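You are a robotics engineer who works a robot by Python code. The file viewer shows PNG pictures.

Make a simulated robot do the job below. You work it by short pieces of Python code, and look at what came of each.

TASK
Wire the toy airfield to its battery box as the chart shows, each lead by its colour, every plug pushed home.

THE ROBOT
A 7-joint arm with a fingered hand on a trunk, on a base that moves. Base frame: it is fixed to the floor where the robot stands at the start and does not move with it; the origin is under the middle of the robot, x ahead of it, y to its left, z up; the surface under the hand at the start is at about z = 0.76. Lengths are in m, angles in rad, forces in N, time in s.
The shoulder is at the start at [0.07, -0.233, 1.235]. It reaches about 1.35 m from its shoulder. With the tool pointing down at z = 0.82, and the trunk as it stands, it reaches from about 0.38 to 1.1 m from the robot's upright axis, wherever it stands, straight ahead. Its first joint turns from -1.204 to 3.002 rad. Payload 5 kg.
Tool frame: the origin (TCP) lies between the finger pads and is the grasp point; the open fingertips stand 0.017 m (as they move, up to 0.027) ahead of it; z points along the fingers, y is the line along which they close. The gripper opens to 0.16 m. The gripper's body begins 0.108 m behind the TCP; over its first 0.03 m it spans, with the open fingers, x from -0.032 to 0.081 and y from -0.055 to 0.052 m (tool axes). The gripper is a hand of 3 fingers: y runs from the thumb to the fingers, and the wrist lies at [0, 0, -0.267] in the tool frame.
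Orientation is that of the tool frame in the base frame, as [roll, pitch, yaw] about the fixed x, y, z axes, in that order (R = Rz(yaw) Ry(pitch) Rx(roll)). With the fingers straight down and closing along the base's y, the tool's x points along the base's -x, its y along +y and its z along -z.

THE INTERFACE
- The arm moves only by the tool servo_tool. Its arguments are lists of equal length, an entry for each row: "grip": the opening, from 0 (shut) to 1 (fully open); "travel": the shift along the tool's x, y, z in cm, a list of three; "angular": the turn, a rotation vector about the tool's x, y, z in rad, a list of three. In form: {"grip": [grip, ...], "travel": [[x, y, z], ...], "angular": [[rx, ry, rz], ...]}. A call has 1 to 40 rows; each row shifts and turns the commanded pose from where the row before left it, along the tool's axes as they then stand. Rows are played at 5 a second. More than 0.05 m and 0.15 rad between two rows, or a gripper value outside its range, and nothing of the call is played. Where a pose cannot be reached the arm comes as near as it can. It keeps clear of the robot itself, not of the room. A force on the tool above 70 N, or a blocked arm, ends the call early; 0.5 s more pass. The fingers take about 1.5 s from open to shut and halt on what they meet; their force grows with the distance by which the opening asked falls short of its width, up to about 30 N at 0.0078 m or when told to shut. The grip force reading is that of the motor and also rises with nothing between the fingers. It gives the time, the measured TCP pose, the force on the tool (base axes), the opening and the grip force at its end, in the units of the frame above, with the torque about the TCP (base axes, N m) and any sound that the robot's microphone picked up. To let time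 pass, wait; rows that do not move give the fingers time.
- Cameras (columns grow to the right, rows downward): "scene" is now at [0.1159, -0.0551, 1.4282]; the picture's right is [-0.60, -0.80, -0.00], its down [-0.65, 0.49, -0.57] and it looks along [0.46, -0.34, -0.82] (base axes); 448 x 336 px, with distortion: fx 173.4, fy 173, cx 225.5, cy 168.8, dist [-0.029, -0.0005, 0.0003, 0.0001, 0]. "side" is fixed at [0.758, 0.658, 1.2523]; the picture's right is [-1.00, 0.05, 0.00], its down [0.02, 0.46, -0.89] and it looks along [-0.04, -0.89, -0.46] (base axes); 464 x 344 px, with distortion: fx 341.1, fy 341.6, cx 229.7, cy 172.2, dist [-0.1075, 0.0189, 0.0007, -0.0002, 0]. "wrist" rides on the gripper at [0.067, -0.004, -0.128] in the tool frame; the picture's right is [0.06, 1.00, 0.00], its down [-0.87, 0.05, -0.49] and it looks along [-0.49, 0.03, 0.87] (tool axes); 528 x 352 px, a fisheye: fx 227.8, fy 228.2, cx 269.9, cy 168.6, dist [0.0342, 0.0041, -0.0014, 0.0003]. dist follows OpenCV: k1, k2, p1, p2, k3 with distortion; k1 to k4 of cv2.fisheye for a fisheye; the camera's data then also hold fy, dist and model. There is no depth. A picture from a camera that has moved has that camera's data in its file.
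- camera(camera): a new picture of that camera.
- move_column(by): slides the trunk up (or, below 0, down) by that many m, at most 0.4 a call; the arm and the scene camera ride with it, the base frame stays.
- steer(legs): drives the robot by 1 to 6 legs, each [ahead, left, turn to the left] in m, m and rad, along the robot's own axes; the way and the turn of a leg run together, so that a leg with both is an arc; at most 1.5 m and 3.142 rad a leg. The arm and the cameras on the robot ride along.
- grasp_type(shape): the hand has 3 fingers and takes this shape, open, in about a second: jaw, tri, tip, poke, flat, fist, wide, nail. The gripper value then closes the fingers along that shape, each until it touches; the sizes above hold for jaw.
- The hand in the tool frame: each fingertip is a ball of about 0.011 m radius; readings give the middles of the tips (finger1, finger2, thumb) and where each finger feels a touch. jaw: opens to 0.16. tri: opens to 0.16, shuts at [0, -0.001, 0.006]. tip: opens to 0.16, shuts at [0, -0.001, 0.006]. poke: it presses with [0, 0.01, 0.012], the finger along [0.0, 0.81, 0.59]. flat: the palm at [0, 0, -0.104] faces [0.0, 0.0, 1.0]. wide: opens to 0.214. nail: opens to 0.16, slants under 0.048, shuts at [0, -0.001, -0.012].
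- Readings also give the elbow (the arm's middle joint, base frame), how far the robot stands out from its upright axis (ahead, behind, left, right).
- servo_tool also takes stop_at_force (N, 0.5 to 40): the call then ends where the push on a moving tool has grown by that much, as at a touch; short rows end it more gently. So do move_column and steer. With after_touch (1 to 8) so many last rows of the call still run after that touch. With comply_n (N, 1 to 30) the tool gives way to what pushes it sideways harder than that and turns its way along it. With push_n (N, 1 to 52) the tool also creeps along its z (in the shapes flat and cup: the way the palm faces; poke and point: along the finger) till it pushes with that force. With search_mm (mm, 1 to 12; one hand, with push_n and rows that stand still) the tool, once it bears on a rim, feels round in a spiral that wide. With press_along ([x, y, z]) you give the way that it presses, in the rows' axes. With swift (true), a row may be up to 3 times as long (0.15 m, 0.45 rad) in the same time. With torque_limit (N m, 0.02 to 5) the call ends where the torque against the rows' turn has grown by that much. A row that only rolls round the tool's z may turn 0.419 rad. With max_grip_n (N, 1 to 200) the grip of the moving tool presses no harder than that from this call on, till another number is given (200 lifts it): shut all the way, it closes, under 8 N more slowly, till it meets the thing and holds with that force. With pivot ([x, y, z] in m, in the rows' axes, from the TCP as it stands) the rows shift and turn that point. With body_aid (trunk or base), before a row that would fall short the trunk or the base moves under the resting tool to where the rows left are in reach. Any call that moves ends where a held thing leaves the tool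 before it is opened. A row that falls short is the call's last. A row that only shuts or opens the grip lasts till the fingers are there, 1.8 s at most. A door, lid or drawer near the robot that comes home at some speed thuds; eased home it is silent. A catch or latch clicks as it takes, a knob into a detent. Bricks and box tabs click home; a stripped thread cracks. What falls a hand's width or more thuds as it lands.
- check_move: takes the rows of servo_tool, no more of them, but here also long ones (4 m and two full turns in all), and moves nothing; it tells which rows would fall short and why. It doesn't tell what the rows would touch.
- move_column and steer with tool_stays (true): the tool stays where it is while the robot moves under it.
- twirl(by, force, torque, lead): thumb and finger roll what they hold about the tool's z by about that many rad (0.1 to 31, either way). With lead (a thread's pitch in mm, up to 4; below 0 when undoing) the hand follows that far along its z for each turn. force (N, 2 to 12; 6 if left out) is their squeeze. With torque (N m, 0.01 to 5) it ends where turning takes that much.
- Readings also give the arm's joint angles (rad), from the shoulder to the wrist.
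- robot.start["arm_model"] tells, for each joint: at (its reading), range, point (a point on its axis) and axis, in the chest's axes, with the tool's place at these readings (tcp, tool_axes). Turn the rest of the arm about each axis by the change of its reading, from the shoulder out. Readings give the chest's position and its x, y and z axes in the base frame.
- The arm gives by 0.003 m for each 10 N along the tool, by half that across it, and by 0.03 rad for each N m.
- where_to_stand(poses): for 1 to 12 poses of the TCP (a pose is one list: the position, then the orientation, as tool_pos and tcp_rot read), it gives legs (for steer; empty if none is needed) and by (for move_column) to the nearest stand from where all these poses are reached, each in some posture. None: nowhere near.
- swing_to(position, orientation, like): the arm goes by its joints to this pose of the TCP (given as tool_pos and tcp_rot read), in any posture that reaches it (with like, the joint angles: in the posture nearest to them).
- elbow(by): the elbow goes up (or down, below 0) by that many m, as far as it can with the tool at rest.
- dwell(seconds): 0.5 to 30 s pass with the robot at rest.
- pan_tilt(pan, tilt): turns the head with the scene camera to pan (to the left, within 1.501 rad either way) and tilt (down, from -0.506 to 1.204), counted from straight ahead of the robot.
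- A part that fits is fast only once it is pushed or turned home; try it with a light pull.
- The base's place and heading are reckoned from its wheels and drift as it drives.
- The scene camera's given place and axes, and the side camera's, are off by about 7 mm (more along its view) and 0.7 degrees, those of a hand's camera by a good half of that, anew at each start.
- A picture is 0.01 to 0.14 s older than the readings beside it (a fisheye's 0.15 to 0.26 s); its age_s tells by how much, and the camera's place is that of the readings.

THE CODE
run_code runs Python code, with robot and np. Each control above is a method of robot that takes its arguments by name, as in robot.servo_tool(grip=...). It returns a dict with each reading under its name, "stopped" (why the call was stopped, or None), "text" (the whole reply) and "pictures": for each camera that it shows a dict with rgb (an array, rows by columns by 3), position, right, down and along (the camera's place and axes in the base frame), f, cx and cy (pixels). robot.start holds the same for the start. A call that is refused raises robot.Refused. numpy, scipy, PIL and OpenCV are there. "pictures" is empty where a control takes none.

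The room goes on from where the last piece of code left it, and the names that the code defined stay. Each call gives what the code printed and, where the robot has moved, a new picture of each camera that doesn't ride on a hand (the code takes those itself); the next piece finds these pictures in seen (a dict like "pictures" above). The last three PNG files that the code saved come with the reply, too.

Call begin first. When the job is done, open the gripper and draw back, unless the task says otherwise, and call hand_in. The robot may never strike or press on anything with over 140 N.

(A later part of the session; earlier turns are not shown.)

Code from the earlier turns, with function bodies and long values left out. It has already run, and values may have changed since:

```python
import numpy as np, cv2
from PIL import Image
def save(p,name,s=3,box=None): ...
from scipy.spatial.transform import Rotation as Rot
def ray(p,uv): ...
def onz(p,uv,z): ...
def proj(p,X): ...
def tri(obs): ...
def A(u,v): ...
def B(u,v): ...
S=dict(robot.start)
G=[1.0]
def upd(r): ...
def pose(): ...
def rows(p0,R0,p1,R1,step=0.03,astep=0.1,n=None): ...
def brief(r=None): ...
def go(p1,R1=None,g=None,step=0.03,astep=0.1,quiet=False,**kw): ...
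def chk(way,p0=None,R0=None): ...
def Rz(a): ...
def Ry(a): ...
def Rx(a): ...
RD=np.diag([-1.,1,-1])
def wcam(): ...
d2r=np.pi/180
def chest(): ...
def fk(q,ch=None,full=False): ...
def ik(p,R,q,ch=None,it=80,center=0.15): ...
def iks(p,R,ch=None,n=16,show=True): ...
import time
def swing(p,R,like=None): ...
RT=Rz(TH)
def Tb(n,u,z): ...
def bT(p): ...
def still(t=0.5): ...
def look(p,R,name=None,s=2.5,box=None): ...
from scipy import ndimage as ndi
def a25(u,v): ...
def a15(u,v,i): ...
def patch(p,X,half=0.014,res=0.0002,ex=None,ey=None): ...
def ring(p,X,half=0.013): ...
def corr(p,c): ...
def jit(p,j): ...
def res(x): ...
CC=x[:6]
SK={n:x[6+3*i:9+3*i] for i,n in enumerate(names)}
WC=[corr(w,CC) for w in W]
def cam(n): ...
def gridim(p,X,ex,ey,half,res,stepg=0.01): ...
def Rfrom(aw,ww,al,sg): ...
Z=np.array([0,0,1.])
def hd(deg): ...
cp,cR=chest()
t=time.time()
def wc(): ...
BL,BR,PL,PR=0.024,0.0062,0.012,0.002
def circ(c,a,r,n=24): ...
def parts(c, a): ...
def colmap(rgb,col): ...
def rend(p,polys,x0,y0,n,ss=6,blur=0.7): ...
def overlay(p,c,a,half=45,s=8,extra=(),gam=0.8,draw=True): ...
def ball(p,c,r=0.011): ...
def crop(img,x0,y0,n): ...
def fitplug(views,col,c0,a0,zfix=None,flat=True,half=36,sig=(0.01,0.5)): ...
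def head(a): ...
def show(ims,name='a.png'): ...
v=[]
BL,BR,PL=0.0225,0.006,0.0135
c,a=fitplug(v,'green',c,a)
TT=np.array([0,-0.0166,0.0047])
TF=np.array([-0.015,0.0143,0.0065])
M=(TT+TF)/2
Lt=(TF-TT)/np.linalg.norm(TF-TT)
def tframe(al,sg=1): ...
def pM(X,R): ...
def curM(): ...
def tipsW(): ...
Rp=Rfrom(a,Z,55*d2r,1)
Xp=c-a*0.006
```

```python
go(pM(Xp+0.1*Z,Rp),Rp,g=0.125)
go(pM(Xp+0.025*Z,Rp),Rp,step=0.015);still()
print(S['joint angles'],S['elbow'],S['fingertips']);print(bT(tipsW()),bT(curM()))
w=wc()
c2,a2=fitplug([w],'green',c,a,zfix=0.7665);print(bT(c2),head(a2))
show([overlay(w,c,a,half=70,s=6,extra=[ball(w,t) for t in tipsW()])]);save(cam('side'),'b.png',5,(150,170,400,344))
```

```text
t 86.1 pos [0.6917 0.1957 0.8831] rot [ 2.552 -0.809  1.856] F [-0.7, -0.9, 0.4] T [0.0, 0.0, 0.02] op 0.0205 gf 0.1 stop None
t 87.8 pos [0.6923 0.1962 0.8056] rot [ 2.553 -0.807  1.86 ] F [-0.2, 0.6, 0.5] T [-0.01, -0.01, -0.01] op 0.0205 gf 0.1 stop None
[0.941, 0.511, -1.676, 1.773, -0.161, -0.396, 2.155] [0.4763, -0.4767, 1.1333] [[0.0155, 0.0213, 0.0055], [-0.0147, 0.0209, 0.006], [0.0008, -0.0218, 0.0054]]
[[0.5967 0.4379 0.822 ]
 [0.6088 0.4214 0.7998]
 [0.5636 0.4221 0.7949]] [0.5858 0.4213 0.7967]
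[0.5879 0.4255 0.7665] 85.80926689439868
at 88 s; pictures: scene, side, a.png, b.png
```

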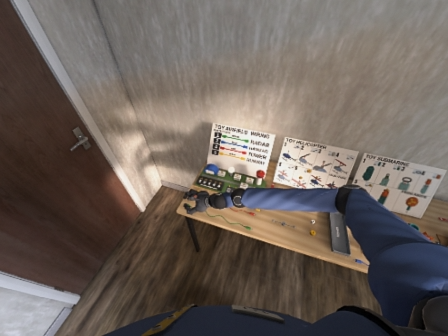

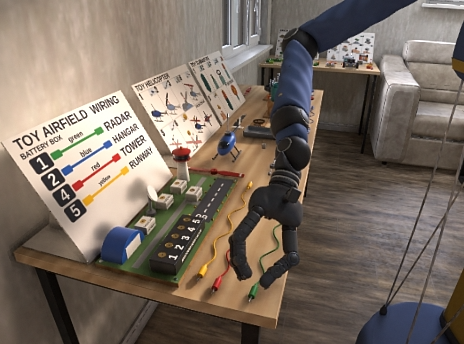

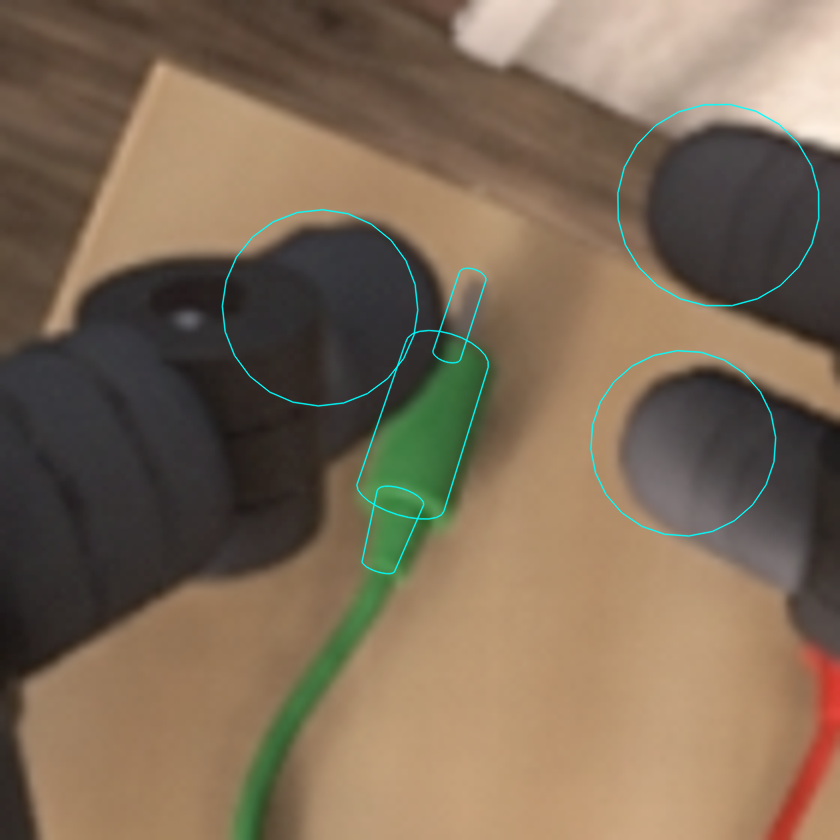

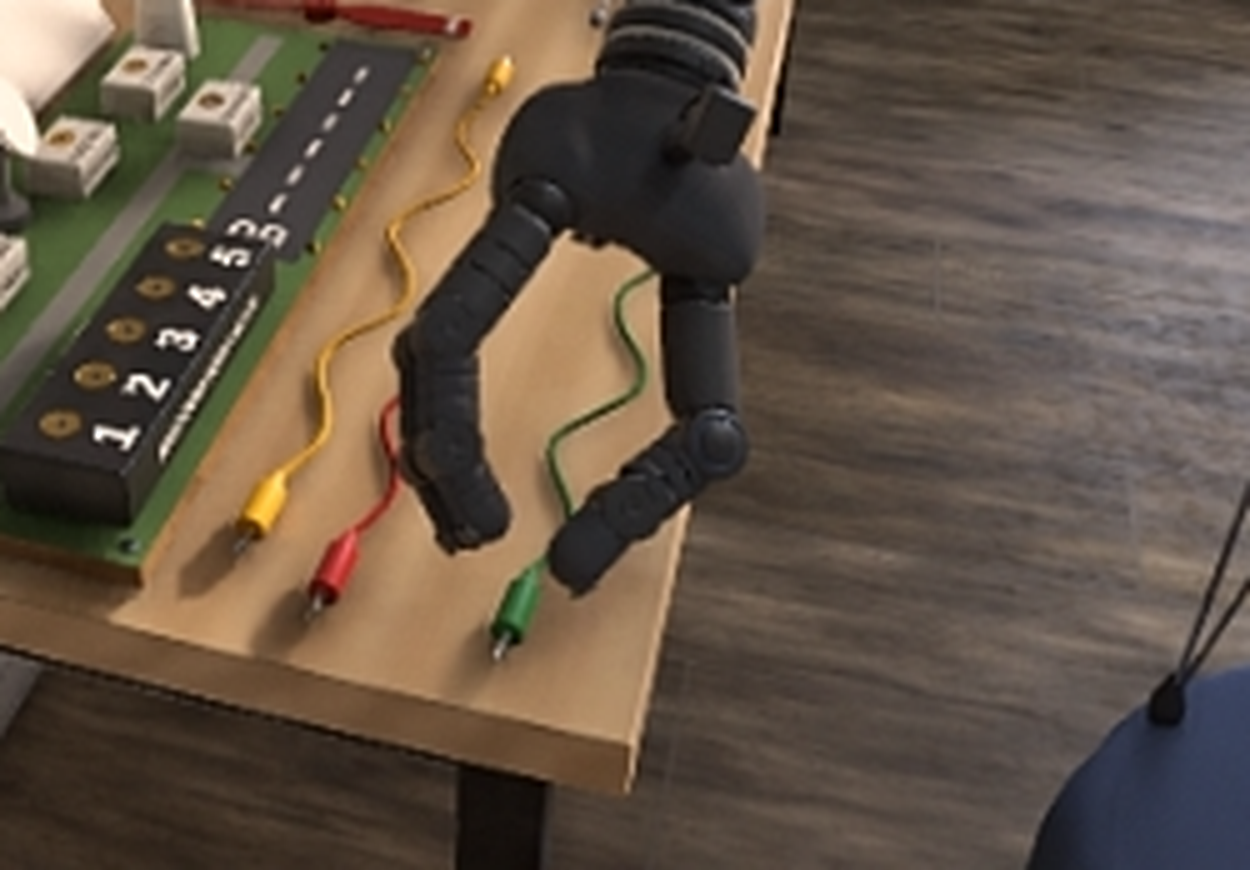

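```python
def camR(p):
    Rc=np.stack([p['right'],p['down'],p['along']],1);U,_,Vt=np.linalg.svd(Rc);return U@Vt
allw=WC+v+[w]
ct=np.array([q['tool'][1].T@(q['position']-q['tool'][0]) for q in allw]);cr=Rot.from_matrix([q['tool'][1].T@camR(q) for q in allw])
CT=ct.mean(0);CR=cr.mean().as_matrix();print(CT,ct.std(0),(cr*cr.mean().inv()).as_rotvec().std(0))
def toolof(p):
    R=camR(p)@CR.T;return p['position']-R@CT,R
def intool(p):
    q=dict(p);q['position']=CT;q['right'],q['down'],q['along']=CR.T;return q
q=intool(w)
show([overlay(q,M,None,half=60,s=8,extra=[ball(q,t) for t in w['tips']],gam=0.6)])
print(toolof(w)[0],pose()[0],fk(np.array(S['joint angles']))[0])
for i in range(3):
    still();w=wc();print(S['tool_pos'],S['tcp_rot'],w['position'],S['fingertips'])
```

```text
[ 0.0653 -0.0049 -0.1316] [0.001  0.0012 0.0011] [0.0019 0.0011 0.0013]
[0.6934 0.195  0.8078] [0.6921 0.1962 0.8058] [0.6913 0.1992 0.8072]
[0.6922, 0.1962, 0.8058] [2.553, -0.807, 1.86] [0.6283 0.1426 0.9287] [[0.0155, 0.0213, 0.0055], [-0.0147, 0.0209, 0.006], [0.0008, -0.0218, 0.0054]]
[0.6921, 0.1962, 0.8058] [2.553, -0.807, 1.86] [0.6283 0.1426 0.9287] [[0.0155, 0.0213, 0.0055], [-0.0147, 0.0209, 0.006], [0.0008, -0.0218, 0.0054]]
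[0.6921, 0.1962, 0.8058] [2.553, -0.807, 1.86] [0.6283 0.1426 0.9287] [[0.0155, 0.0213, 0.0055], [-0.0147, 0.0209, 0.006], [0.0008, -0.0218, 0.0054]]
at 90 s; pictures: scene, side, a.png
```

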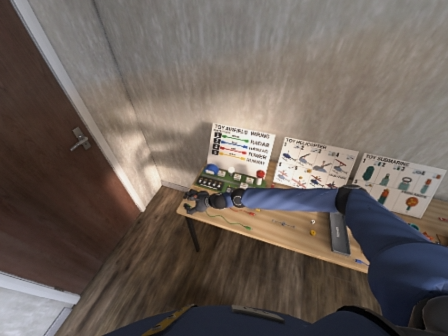

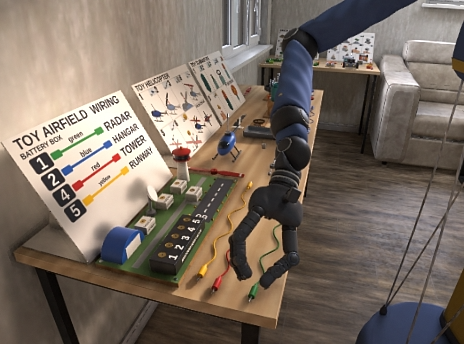

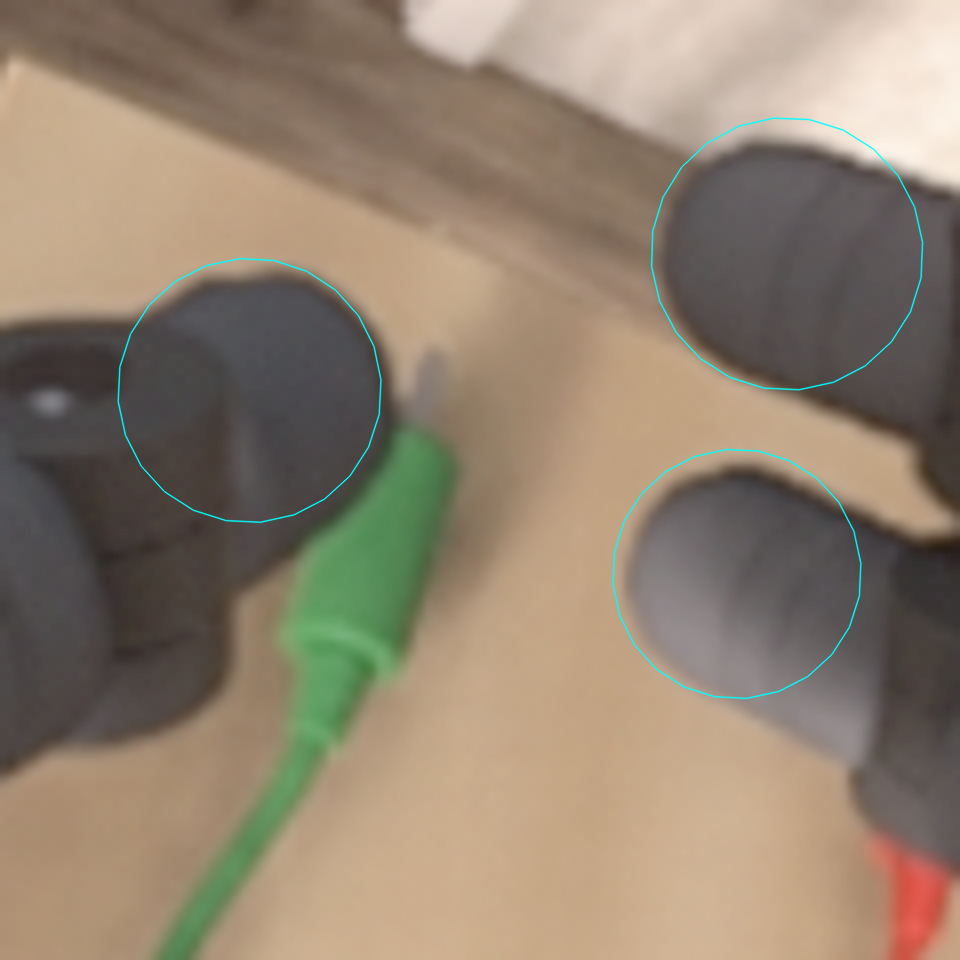

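```python
def est():
    w=wc();p1,R1=toolof(w);p0,R0=pose()
    return w,0.75*p1+0.25*p0,R1
def rel(d,step=0.01,quiet=False,g=None,**kw):
    p0,R0=pose();return go(p0+np.array(d,float),R0,g=g,step=step,quiet=quiet,**kw)
def touch(): return [l for l in S['text'].split('\n') if 'touch' in l or 'feel' in l or 'sound' in l or 'hear' in l]
w,p,R=est();m=p+R@M;print(bT(m),bT(Xp))
d=Xp-m;rel([d[0],d[1],-0.012]);
r=rel([0,0,-0.016],step=0.002,stop_at_force=2.0);print(r['text'])
still();w,p,R=est();print(bT(p+R@M));print(bT(p+w['tips']@R.T),S['mean force'])
show([overlay(w,c,a,half=60,s=8,gam=0.6)]);save(cam('side'),'b.png',8,(190,220,330,330))
```

```text
[0.587  0.4208 0.7982] [0.5863 0.4209 0.7735]
t 90.6 pos [0.6908 0.1956 0.7957] rot [ 2.553 -0.807  1.858] F [0.0, 0.2, 0.4] T [0.04, -0.01, 0.02] op 0.0205 gf 0.1 stop None
t 92.6 pos [0.6919 0.1958 0.7856] rot [ 2.553 -0.807  1.858] F [0.2, 0.2, -0.4] T [0.0, 0.03, 0.0] op 0.0202 gf 0.0 stop stopped in row 7: the force on the tool changed by as much as was asked; the commanded pose now lies on the row's line, as far along as the tool got
time_s: 92.6
tool_pos: [0.6919, 0.1958, 0.7856]
tcp_rot: [2.553, -0.807, 1.858]
wrist_force: [0.2, 0.2, -0.4]
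ft_torque: [0.0, 0.03, 0.0]
opening: 0.0202
gripper_force: 0.0
shape: tip
fingertips: [[0.0155, 0.0213, 0.0055], [-0.0147, 0.0209, 0.006], [0.0007, -0.0213, 0.0051]]
touch: [-, -, [-0.0066, -0.0239, 0.0191]]
joint angles: [0.915, 0.501, -1.676, 1.738, -0.14, -0.377, 2.126]
elbow: [0.4727, -0.4681, 1.118]
joints allow a turn about the tool's z of: [1.745, -5.585]
trunk travel left (down, up): [-0.824, 0.116]
robot x, y, heading: [0.0007, -0.0017, -0.001]
stands out: [0.747, 0.28, 0.28, 0.555]
chest position: [0.006, -0.0039, 1.4323]
chest axes: [[1.0, 0.0, -0.0041], [0.0, 1.0, 0.0029], [0.0041, -0.0029, 1.0]]
head pan, tilt: [0.0, 0.801]
stopped in row 7: the force on the tool changed by as much as was asked; the commanded pose now lies on the row's line, as far along as the tool got
[0.5872 0.4223 0.7763]
[[0.5981 0.4388 0.8017]
 [0.6102 0.4224 0.7794]
 [0.5652 0.4228 0.7739]] [0.42, 0.38, 0.42]
at 93 s; pictures: scene, side, a.png, b.png
```

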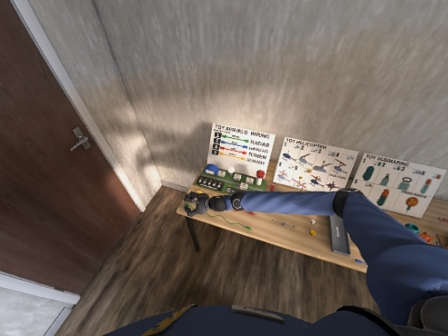

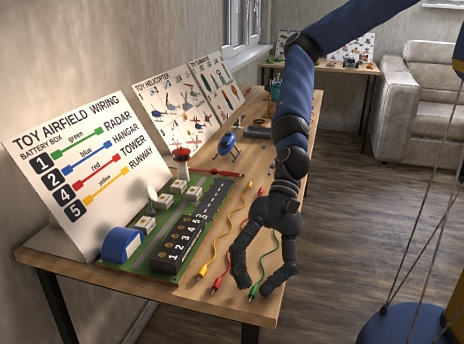

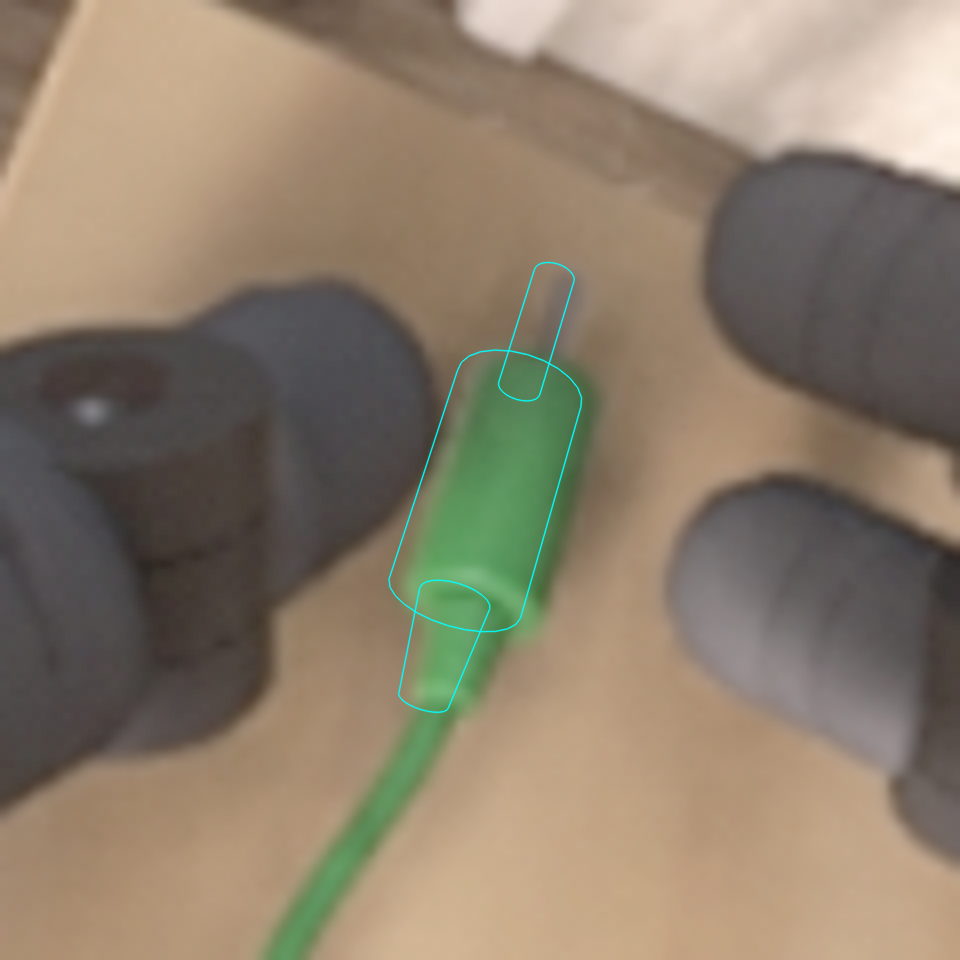

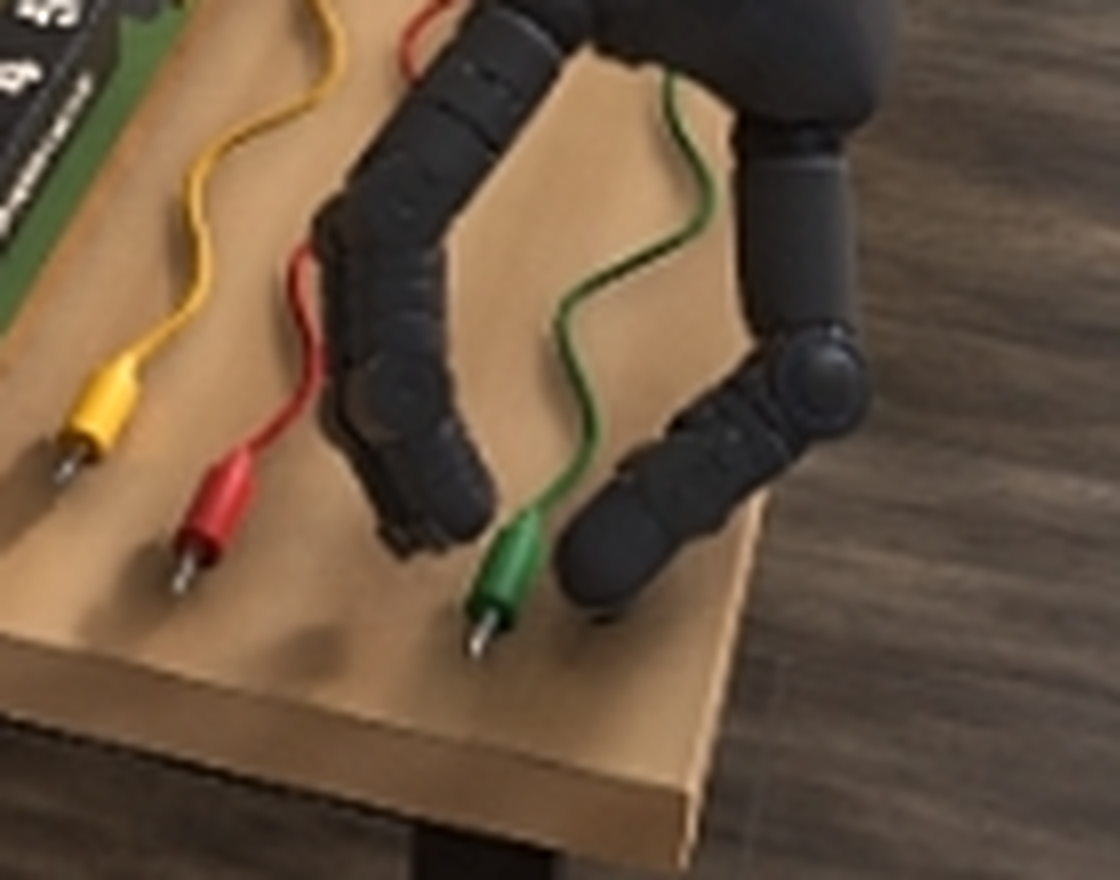

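```python
c2,a2=fitplug([w],'green',c,a,zfix=0.766);print(bT(c2),head(a2))
m=p+R@M;d=(c2-a2*0.006)-m;print(bT(d))
rel([0,0,0.001],quiet=True);rel([d[0],d[1],0],quiet=True)
def rowsW(ds,gs,**kw):
    p0,R0=pose();r=upd(robot.servo_tool(grip=[float(g) for g in gs],travel=[(R0.T@np.array(d,float)*100).tolist() for d in ds],angular=[[0,0,0]]*len(ds),**kw));G[0]=gs[-1];brief();return r
r=rowsW([[0,0,-0.0008]]*4+[[0,0,0]]*2,[0.11,0.095,0.08,0.065,0.065,0.065],max_grip_n=10);print(S['fingertips'],S.get('touch'))
w,p,R=est();print(bT(p+w['tips']@R.T));i1=overlay(w,c2,a2,half=50,s=7,gam=0.6)
r=rowsW([[0,0,0]]*6,[0.05,0.03,0.0,0,0,0]);print(S['fingertips'],S.get('touch'))
still();w,p,R=est();print(bT(p+w['tips']@R.T),S['mean force']);i2=overlay(w,c2,a2,half=50,s=7,gam=0.6)
show([i1,i2]);save(cam('side'),'b.png',8,(190,220,330,330))
```

```text
[0.5886 0.4272 0.766 ] 87.27333619384041
[ 0.0011 -0.0011 -0.0103]
t 96.0 pos [0.6906 0.1941 0.7834] rot [ 2.553 -0.807  1.86 ] F [0.6, 0.5, 1.3] T [0.0, 0.03, 0.01] op 0.0085 gf 0.0 stop None
[[0.0148, 0.0164, 0.0066], [-0.015, 0.0151, 0.007], [-0.0005, -0.0162, 0.005]] [None, None, [-0.0073, -0.018, 0.0184]]
[[0.5937 0.4363 0.7965]
 [0.6048 0.4198 0.7742]
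 [0.5702 0.421  0.7738]]
t 97.8 pos [0.6904 0.1939 0.7837] rot [ 2.553 -0.807  1.86 ] F [-0.6, -0.6, 1.9] T [0.01, 0.01, -0.01] op 0.0025 gf 4.5 stop None
[[0.0142, 0.0079, 0.0046], [-0.0153, 0.0126, 0.0056], [0.0002, -0.0096, 0.0032]] [None, [-0.0153, 0.0031, 0.008], [-0.0081, -0.0051, 0.0082]]
[[0.5845 0.4327 0.7945]
 [0.6025 0.4178 0.7741]
 [0.5758 0.4208 0.7781]] [-0.52, -0.54, 2.13]
at 98 s; pictures: scene, side, a.png, b.png
```

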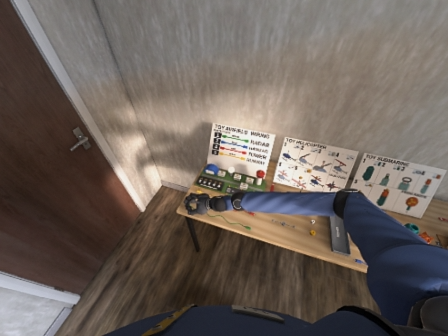

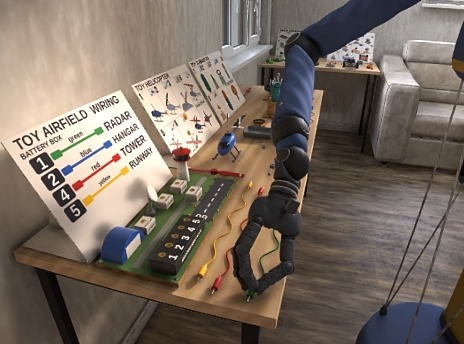

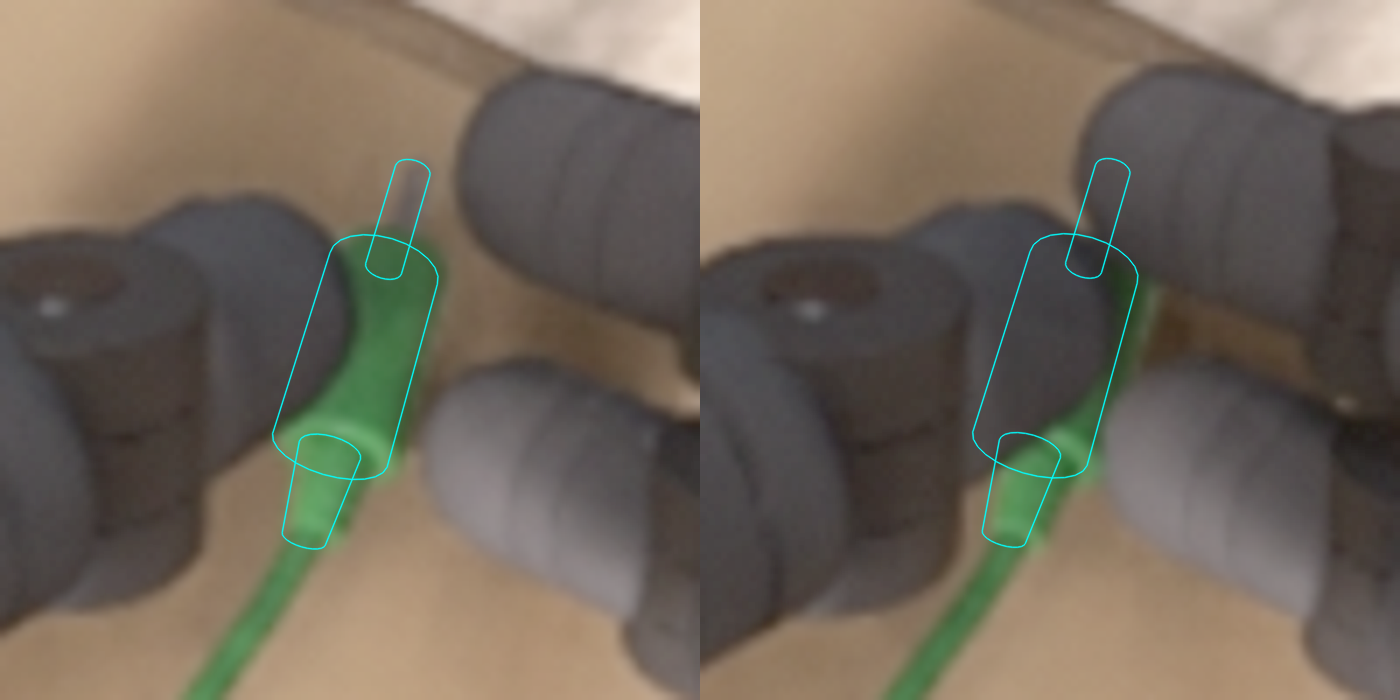

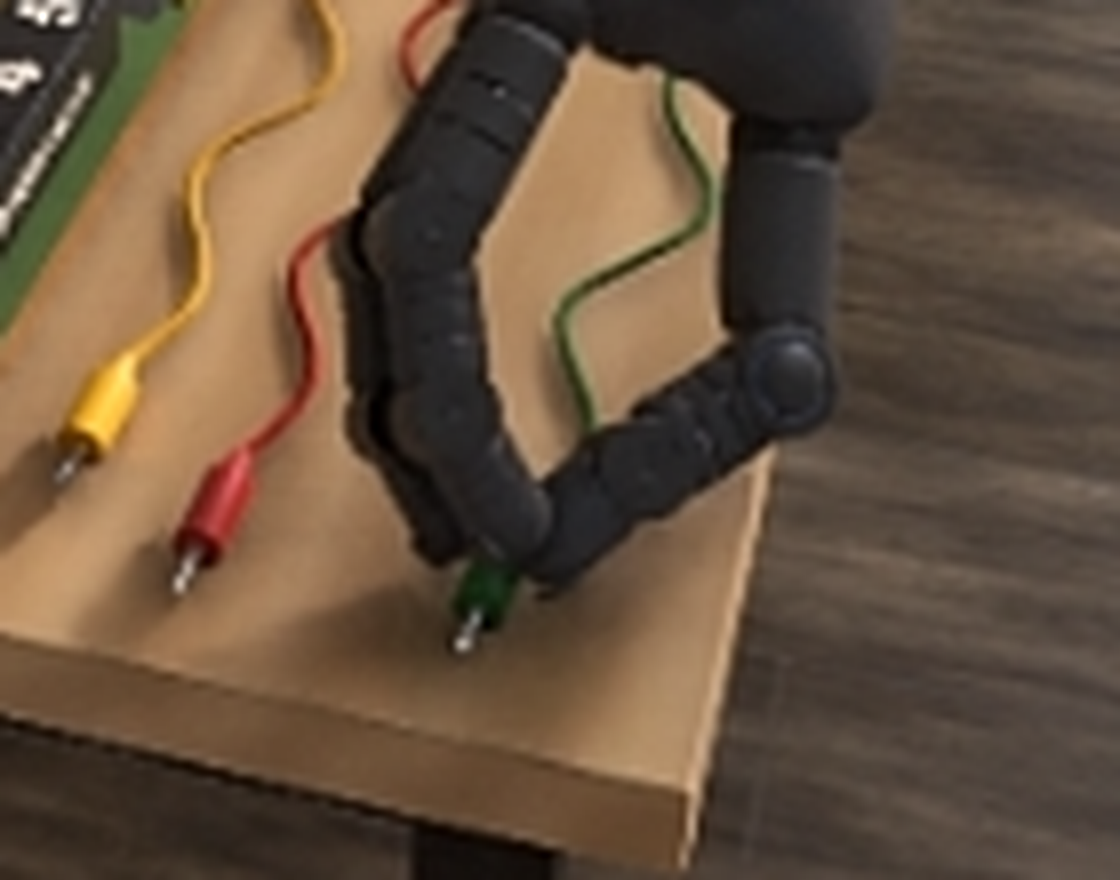

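```python
rowsW([[0,0,0.0005]]*4+[[0,0,0.003]]*3,[0.04,0.08,0.11,0.11,0.11,0.11,0.11])
TT=np.array([0,-0.0120,0.0037]);TF=np.array([-0.015,0.0144,0.006]);M=(TT+TF)/2;Lt=(TF-TT)/np.linalg.norm(TF-TT)
def Rpick(a,al,roll=4):
    R=Rfrom(a,Z,al*d2r,1);R2=Rot.from_rotvec(a*roll*d2r).as_matrix()@R
    if (R2@TT)[2]<(R@TT)[2]: R2=Rot.from_rotvec(-a*roll*d2r).as_matrix()@R
    if (R2@(TT-TF))[2]<0: R2=Rot.from_rotvec(-a*roll*d2r).as_matrix()@R
    return R2
still();w,p,R=est()
c2,a2=fitplug([w],'green',c2,a2,zfix=0.766);print(bT(c2),head(a2))
for al in (55,60,65):
    Rp=Rpick(a2,al);N=Rp.T@Z
    print(al,N,'thumb-finger',(TT-TF)@N,'nail',np.array([-0.007,-0.001,0.0138])@N,'knuckle1',np.array([0,-0.039,-0.05])@N-(0.016*N[0]+0.014*np.hypot(N[1],N[2])),'palm',np.array([-0.033,-0.04,-0.118])@N)
show([overlay(w,c2,a2,half=50,s=7,gam=0.6)])
```

```text
t 100.8 pos [0.6912 0.1945 0.7941] rot [ 2.553 -0.807  1.858] F [0.0, 0.0, -0.4] T [0.03, 0.0, 0.0] op 0.0181 gf 0.1 stop None
[0.5902 0.4261 0.766 ] 86.73783828921306
55 [ 0.7235  0.3808 -0.5758] thumb-finger 0.0021241390325704816 nail -0.013391468428860298 knuckle1 -0.007300352710596302 palm 0.028839414405858292
60 [ 0.7669  0.3991 -0.5026] thumb-finger 0.0021241390325704777 nail -0.0127035161308191 knuckle1 -0.011687232873823668 palm 0.018040115433262928
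65 [ 0.8047  0.4138 -0.4257] thumb-finger 0.0021241390325704807 nail -0.011920806108179947 knuckle1 -0.016043949112761042 palm 0.007118032623919197
at 101 s; pictures: scene, side, a.png
```

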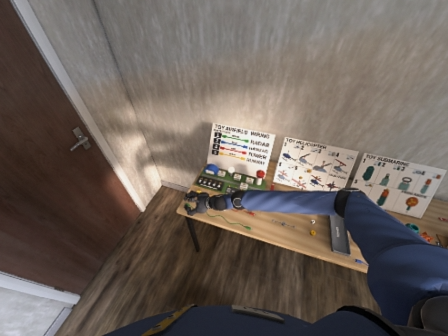

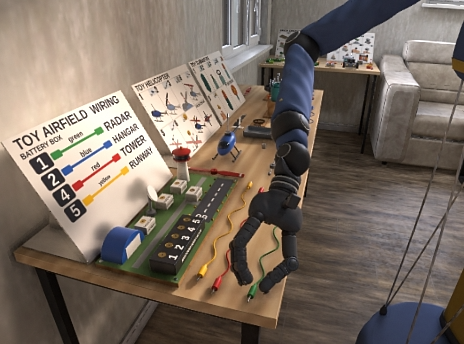

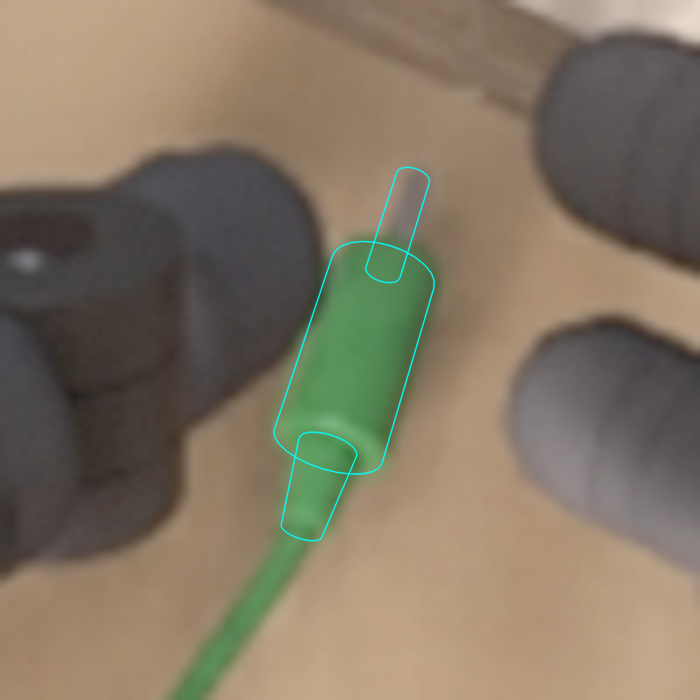

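```python
def gotoM(X,R1,w_est=None,step=0.02,astep=0.08,**kw):
    # move so that the pinch point is at X, using the camera-aided pose estimate
    w,p,R=est() if w_est is None else w_est
    p0,R0=pose();dR=R1@R.T
    return go(p0+(pM(X,R1)-p),dR@R0,step=step,astep=astep,**kw)
Rp=Rpick(a2,60);Xp=c2-a2*0.0055;Xp[2]=0.781
gotoM(Xp,Rp,step=0.004,astep=0.03,g=0.10);still()
w,p,R=est();print(bT(p+R@M),bT(Xp));d=Xp-(p+R@M);d[2]=0
rowsW([d,[0,0,-0.002],[0,0,-0.002],[0,0,-0.001],[0,0,0],[0,0,0]],[0.10,0.08,0.06,0.05,0.05,0.05]);print(S['fingertips'],S.get('touch'))
rel([0,0,-0.008],step=0.001,stop_at_force=3);print(S['fingertips'],S.get('touch'))
w,p,R=est();print(bT(p+w['tips']@R.T));i1=overlay(w,c2,a2,half=50,s=7,gam=0.6)
show([i1]);save(cam('side'),'b.png',8,(190,220,330,330))
```

```text
t 102.3 pos [0.6935 0.1941 0.7896] rot [ 2.47  -0.875  1.92 ] F [-0.2, 0.7, -0.1] T [0.0, 0.06, -0.03] op 0.0165 gf 0.2 stop None
[0.5907 0.42   0.7807] [0.5899 0.4206 0.781 ]
t 104.4 pos [0.691  0.1964 0.7843] rot [ 2.473 -0.878  1.92 ] F [0.3, 0.5, 0.2] T [0.0, 0.0, -0.04] op 0.0062 gf 0.0 stop None
[[0.0146, 0.0149, 0.006], [-0.0149, 0.0137, 0.0069], [0.0005, -0.0146, 0.0056]] [None, [-0.0152, 0.003, 0.0075], [-0.0088, -0.0047, 0.0081]]
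t 106.0 pos [0.6921 0.1954 0.7819] rot [ 2.473 -0.878  1.919] F [0.4, -0.2, 1.5] T [0.01, 0.0, 0.0] op 0.0077 gf 0.1 stop stopped in row 6: the force on the tool changed by as much as was asked; the commanded pose now lies on the row's line, as far along as the tool got
[[0.015, 0.015, 0.0073], [-0.0151, 0.0135, 0.006], [-0.0007, -0.0172, 0.0049]] [None, None, [-0.0072, -0.0179, 0.0187]]
[[0.5918 0.4364 0.7962]
 [0.6026 0.4203 0.7731]
 [0.5688 0.4222 0.7726]]
at 106 s; pictures: scene, side, a.png, b.png
```

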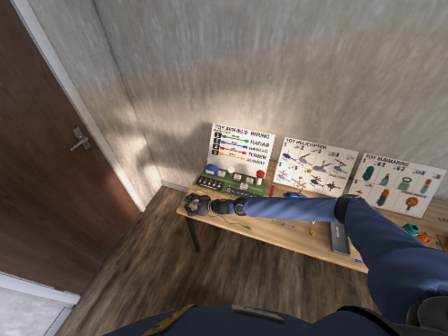

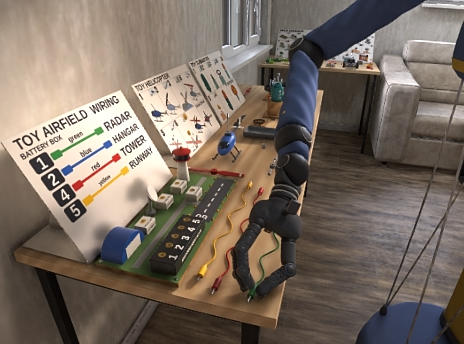

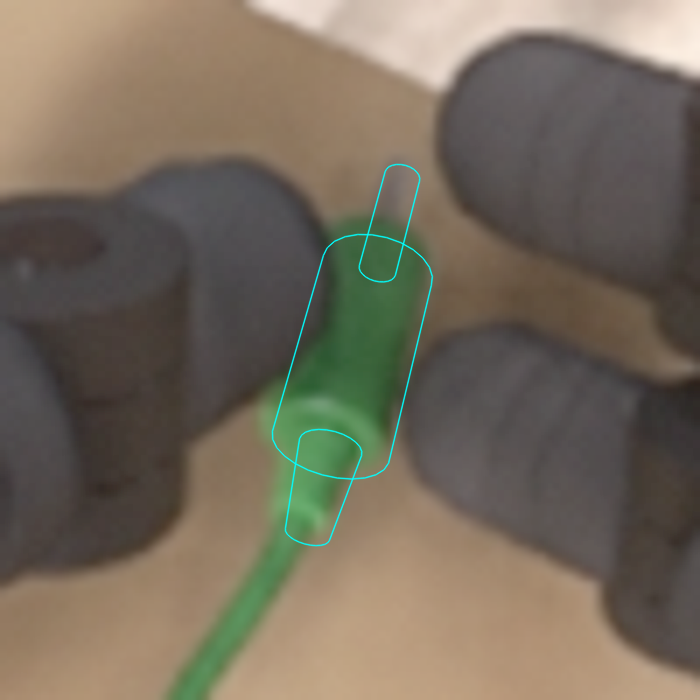

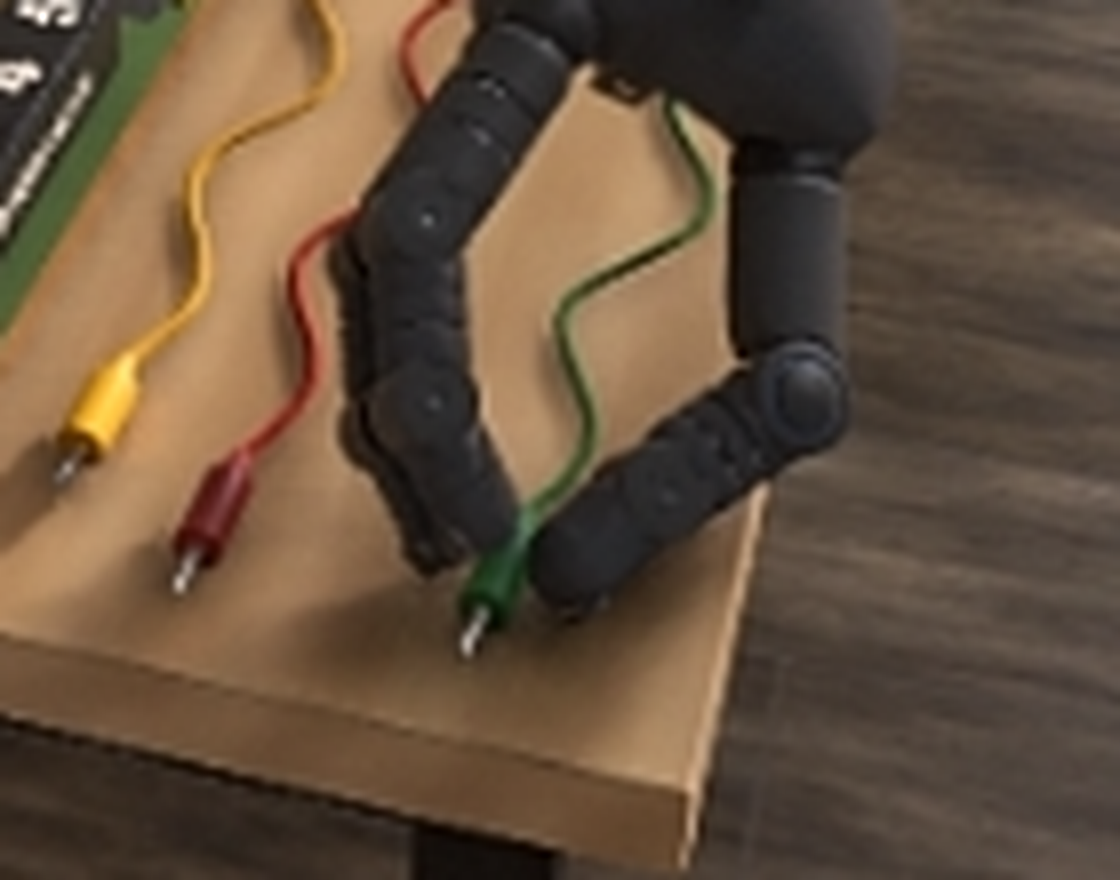

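```python
def tp():print(S['fingertips'],S.get('touch') if 'touch:' in S['text'] else 'no touch')
r=rowsW([[0,0,-0.0004]]*4+[[0,0,0]]*3,[0.03,0.015,0.0,0,0,0,0],max_grip_n=20);tp()
w,p,R=est();print(bT(p+w['tips']@R.T));i1=overlay(w,c2,a2,half=50,s=7,gam=0.6,draw=False)
rel([0,0,0.012],step=0.002);tp();still();tp()
w,p,R=est();i2=overlay(w,c2+0.011*Z,a2,half=50,s=7,gam=0.6,draw=False)
show([i1,i2]);save(cam('side'),'b.png',8,(190,220,330,330))
```

```text
t 107.8 pos [0.6922 0.1953 0.782 ] rot [ 2.469 -0.876  1.922] F [0.1, 2.0, 5.8] T [-0.02, -0.05, 0.07] op 0.0009 gf 19.8 stop None
[[0.015, 0.0046, 0.004], [-0.0148, 0.0109, 0.0052], [-0.0001, -0.0049, 0.0026]] [None, [-0.0152, 0.0042, 0.0079], [-0.0036, -0.0033, 0.0069]]
[[0.5821 0.432  0.7939]
 [0.6002 0.4194 0.7729]
 [0.5796 0.4221 0.7792]]
t 109.7 pos [0.6921 0.1956 0.7896] rot [ 2.471 -0.877  1.918] F [0.3, 0.8, 0.3] T [-0.03, 0.01, -0.02] op 0.0003 gf 12.3 stop stopped in row 7: the held thing left the tool; the commanded pose is now the measured one
[[0.0156, 0.0057, 0.0047], [-0.0147, 0.0052, 0.0052], [0.0, -0.0044, 0.0031]] no touch
[[0.0156, 0.0057, 0.0047], [-0.0147, 0.0052, 0.0052], [0.0, -0.0042, 0.003]] no touch
at 111 s; pictures: scene, side, a.png, b.png
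```

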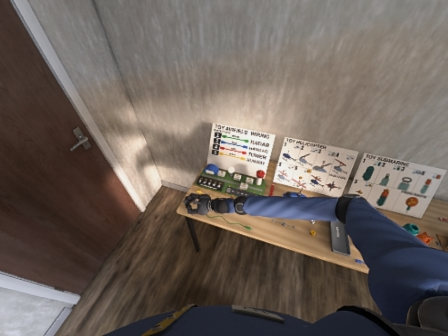

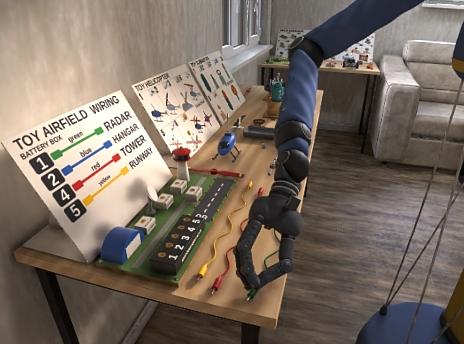

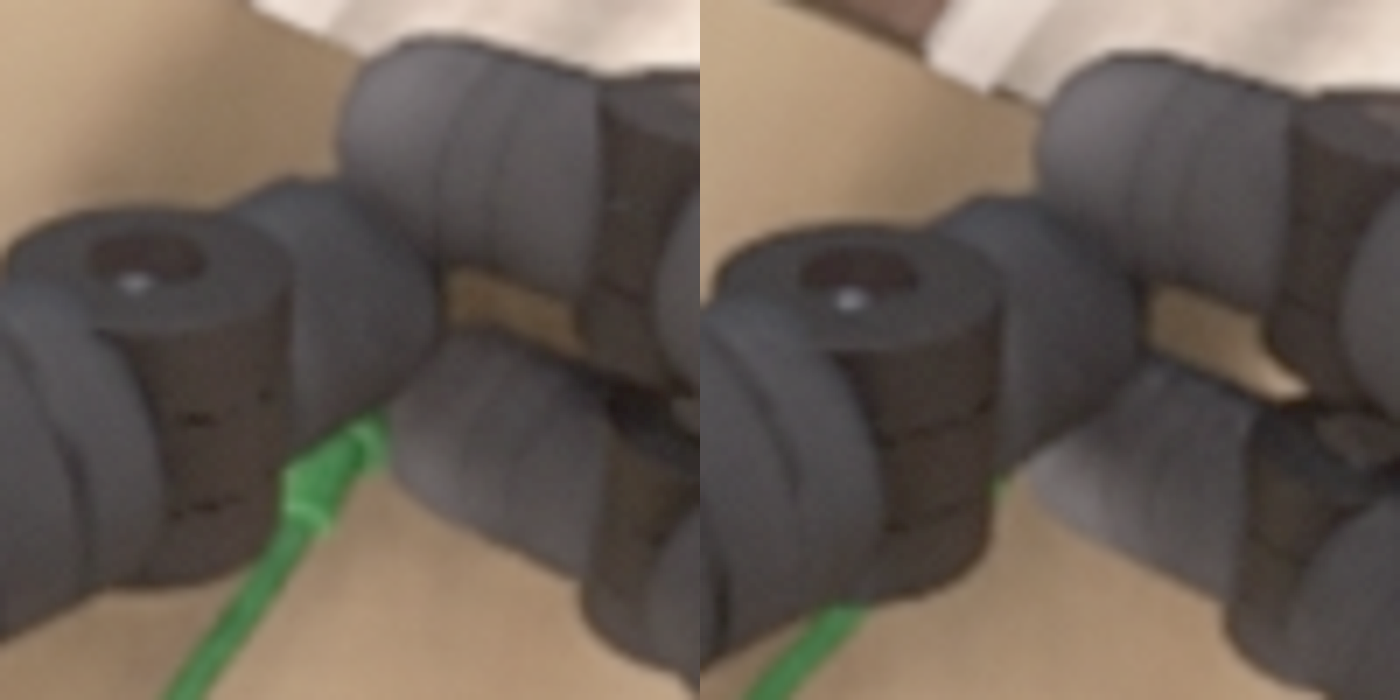

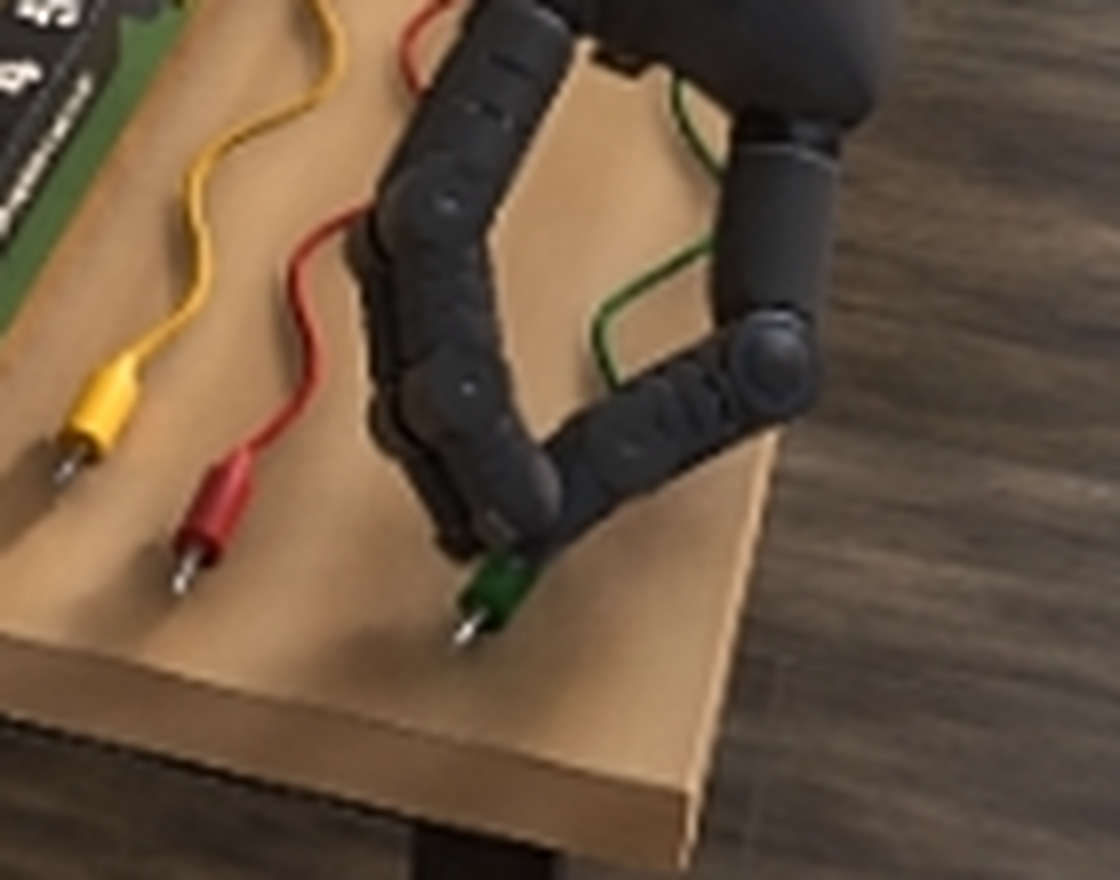

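```python
rowsW([[0,0,0.001]]*4+[[0,0,0]]*2,[0.04,0.08,0.11,0.11,0.11,0.11])
still();w,p,R=est()
c2,a2=fitplug([w],'green',c2,a2,zfix=0.766);print(bT(c2),head(a2))
show([overlay(w,c2,a2,half=50,s=7,gam=0.6)])
```

```text
t 114.4 pos [0.6923 0.194  0.7943] rot [ 2.471 -0.877  1.918] F [0.0, 0.6, 0.3] T [0.04, -0.02, 0.0] op 0.0168 gf 0.0 stop None
[0.5869 0.427  0.766 ] 76.03308566359176
at 115 s; pictures: scene, side, a.png
```

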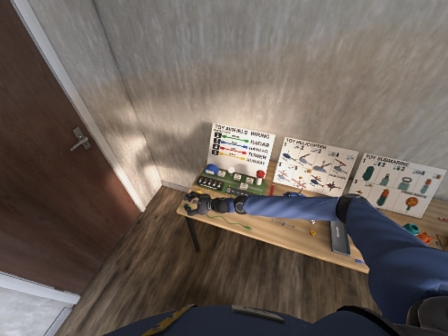

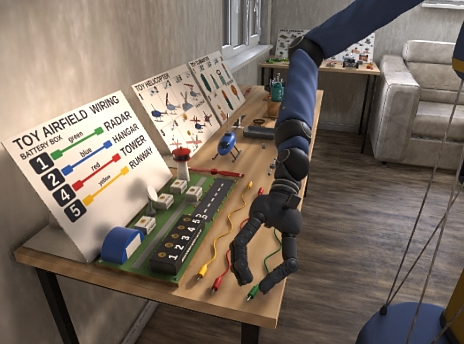

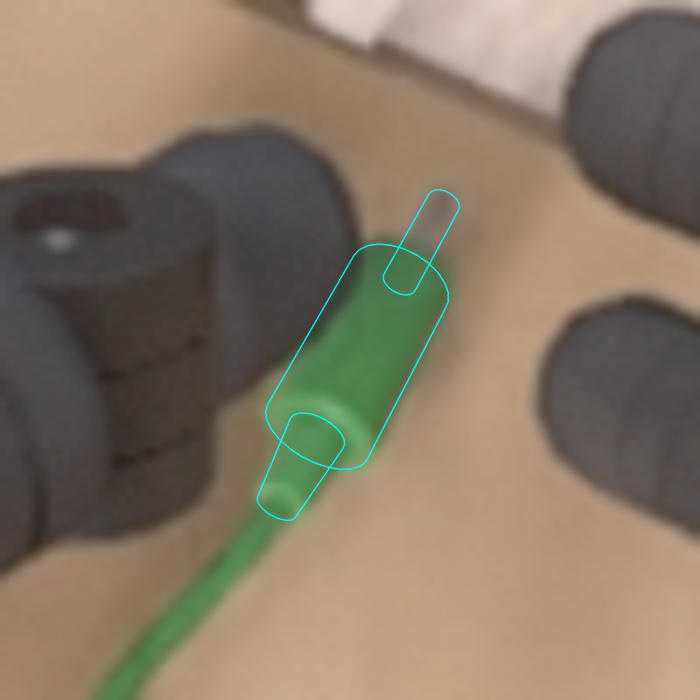

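```python
Rp=Rpick(a2,60,3);Xp=c2-a2*0.005;Xp[2]=0.781
gotoM(Xp,Rp,step=0.004,astep=0.04,g=0.10);still()
w,p,R=est();print(bT(p+R@M),bT(Xp));d=Xp-(p+R@M);d[2]=0
rowsW([d,[0,0,-0.002],[0,0,-0.002],[0,0,-0.001],[0,0,0],[0,0,0]],[0.10,0.08,0.06,0.06,0.06,0.06],max_grip_n=3);tp()
rel([0,0,-0.008],step=0.001,stop_at_force=2.5);tp()
w,p,R=est();print(bT(p+w['tips']@R.T));i1=overlay(w,c2,a2,half=50,s=7,gam=0.6)
r=rowsW([[0,0,-0.0003]]*4+[[0,0,0]]*4,[0.05,0.04,0.03,0.025,0.025,0.025,0.025,0.025]);tp()
w,p,R=est();print(bT(p+w['tips']@R.T));i2=overlay(w,c2,a2,half=50,s=7,gam=0.6,draw=False)
show([i1,i2])
```

```text
t 116.3 pos [0.6899 0.1974 0.7878] rot [ 2.454 -0.86   1.752] F [0.3, 0.8, 0.4] T [0.04, 0.03, -0.03] op 0.0153 gf 0.1 stop None
[0.5856 0.4223 0.7802] [0.5857 0.4221 0.781 ]
t 118.1 pos [0.69   0.1969 0.7826] rot [ 2.455 -0.861  1.748] F [-0.2, 0.0, 0.4] T [-0.03, -0.02, -0.03] op 0.0082 gf 0.1 stop None
[[0.0147, 0.0155, 0.0062], [-0.0148, 0.0154, 0.0065], [-0.0001, -0.0155, 0.0047]] no touch
t 119.3 pos [0.6896 0.1974 0.7821] rot [ 2.453 -0.864  1.75 ] F [0.2, 0.4, 1.5] T [-0.01, -0.01, -0.03] op 0.0101 gf 0.0 stop stopped in row 3: the force on the tool changed by as much as was asked; the commanded pose now lies on the row's line, as far along as the tool got
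[[0.0147, 0.0155, 0.0062], [-0.0148, 0.0154, 0.0065], [-0.0003, -0.0169, 0.0039]] [None, None, [-0.0069, -0.0189, 0.0187]]
[[0.5917 0.435  0.7976]
 [0.6014 0.4186 0.775 ]
 [0.5666 0.4255 0.774 ]]
t 121.6 pos [0.6899 0.1986 0.7827] rot [ 2.453 -0.864  1.75 ] F [0.2, -0.4, 2.0] T [-0.01, 0.05, 0.02] op 0.0071 gf 2.7 stop None
[[0.0158, 0.0117, 0.005], [-0.0146, 0.0131, 0.006], [0.0007, -0.0134, 0.0036]] [None, [-0.0148, 0.0031, 0.0074], [-0.0076, -0.0068, 0.0065]]
[[0.5889 0.4349 0.796 ]
 [0.6004 0.4185 0.773 ]
 [0.5707 0.4258 0.7749]]
at 122 s; pictures: scene, side, a.png
```

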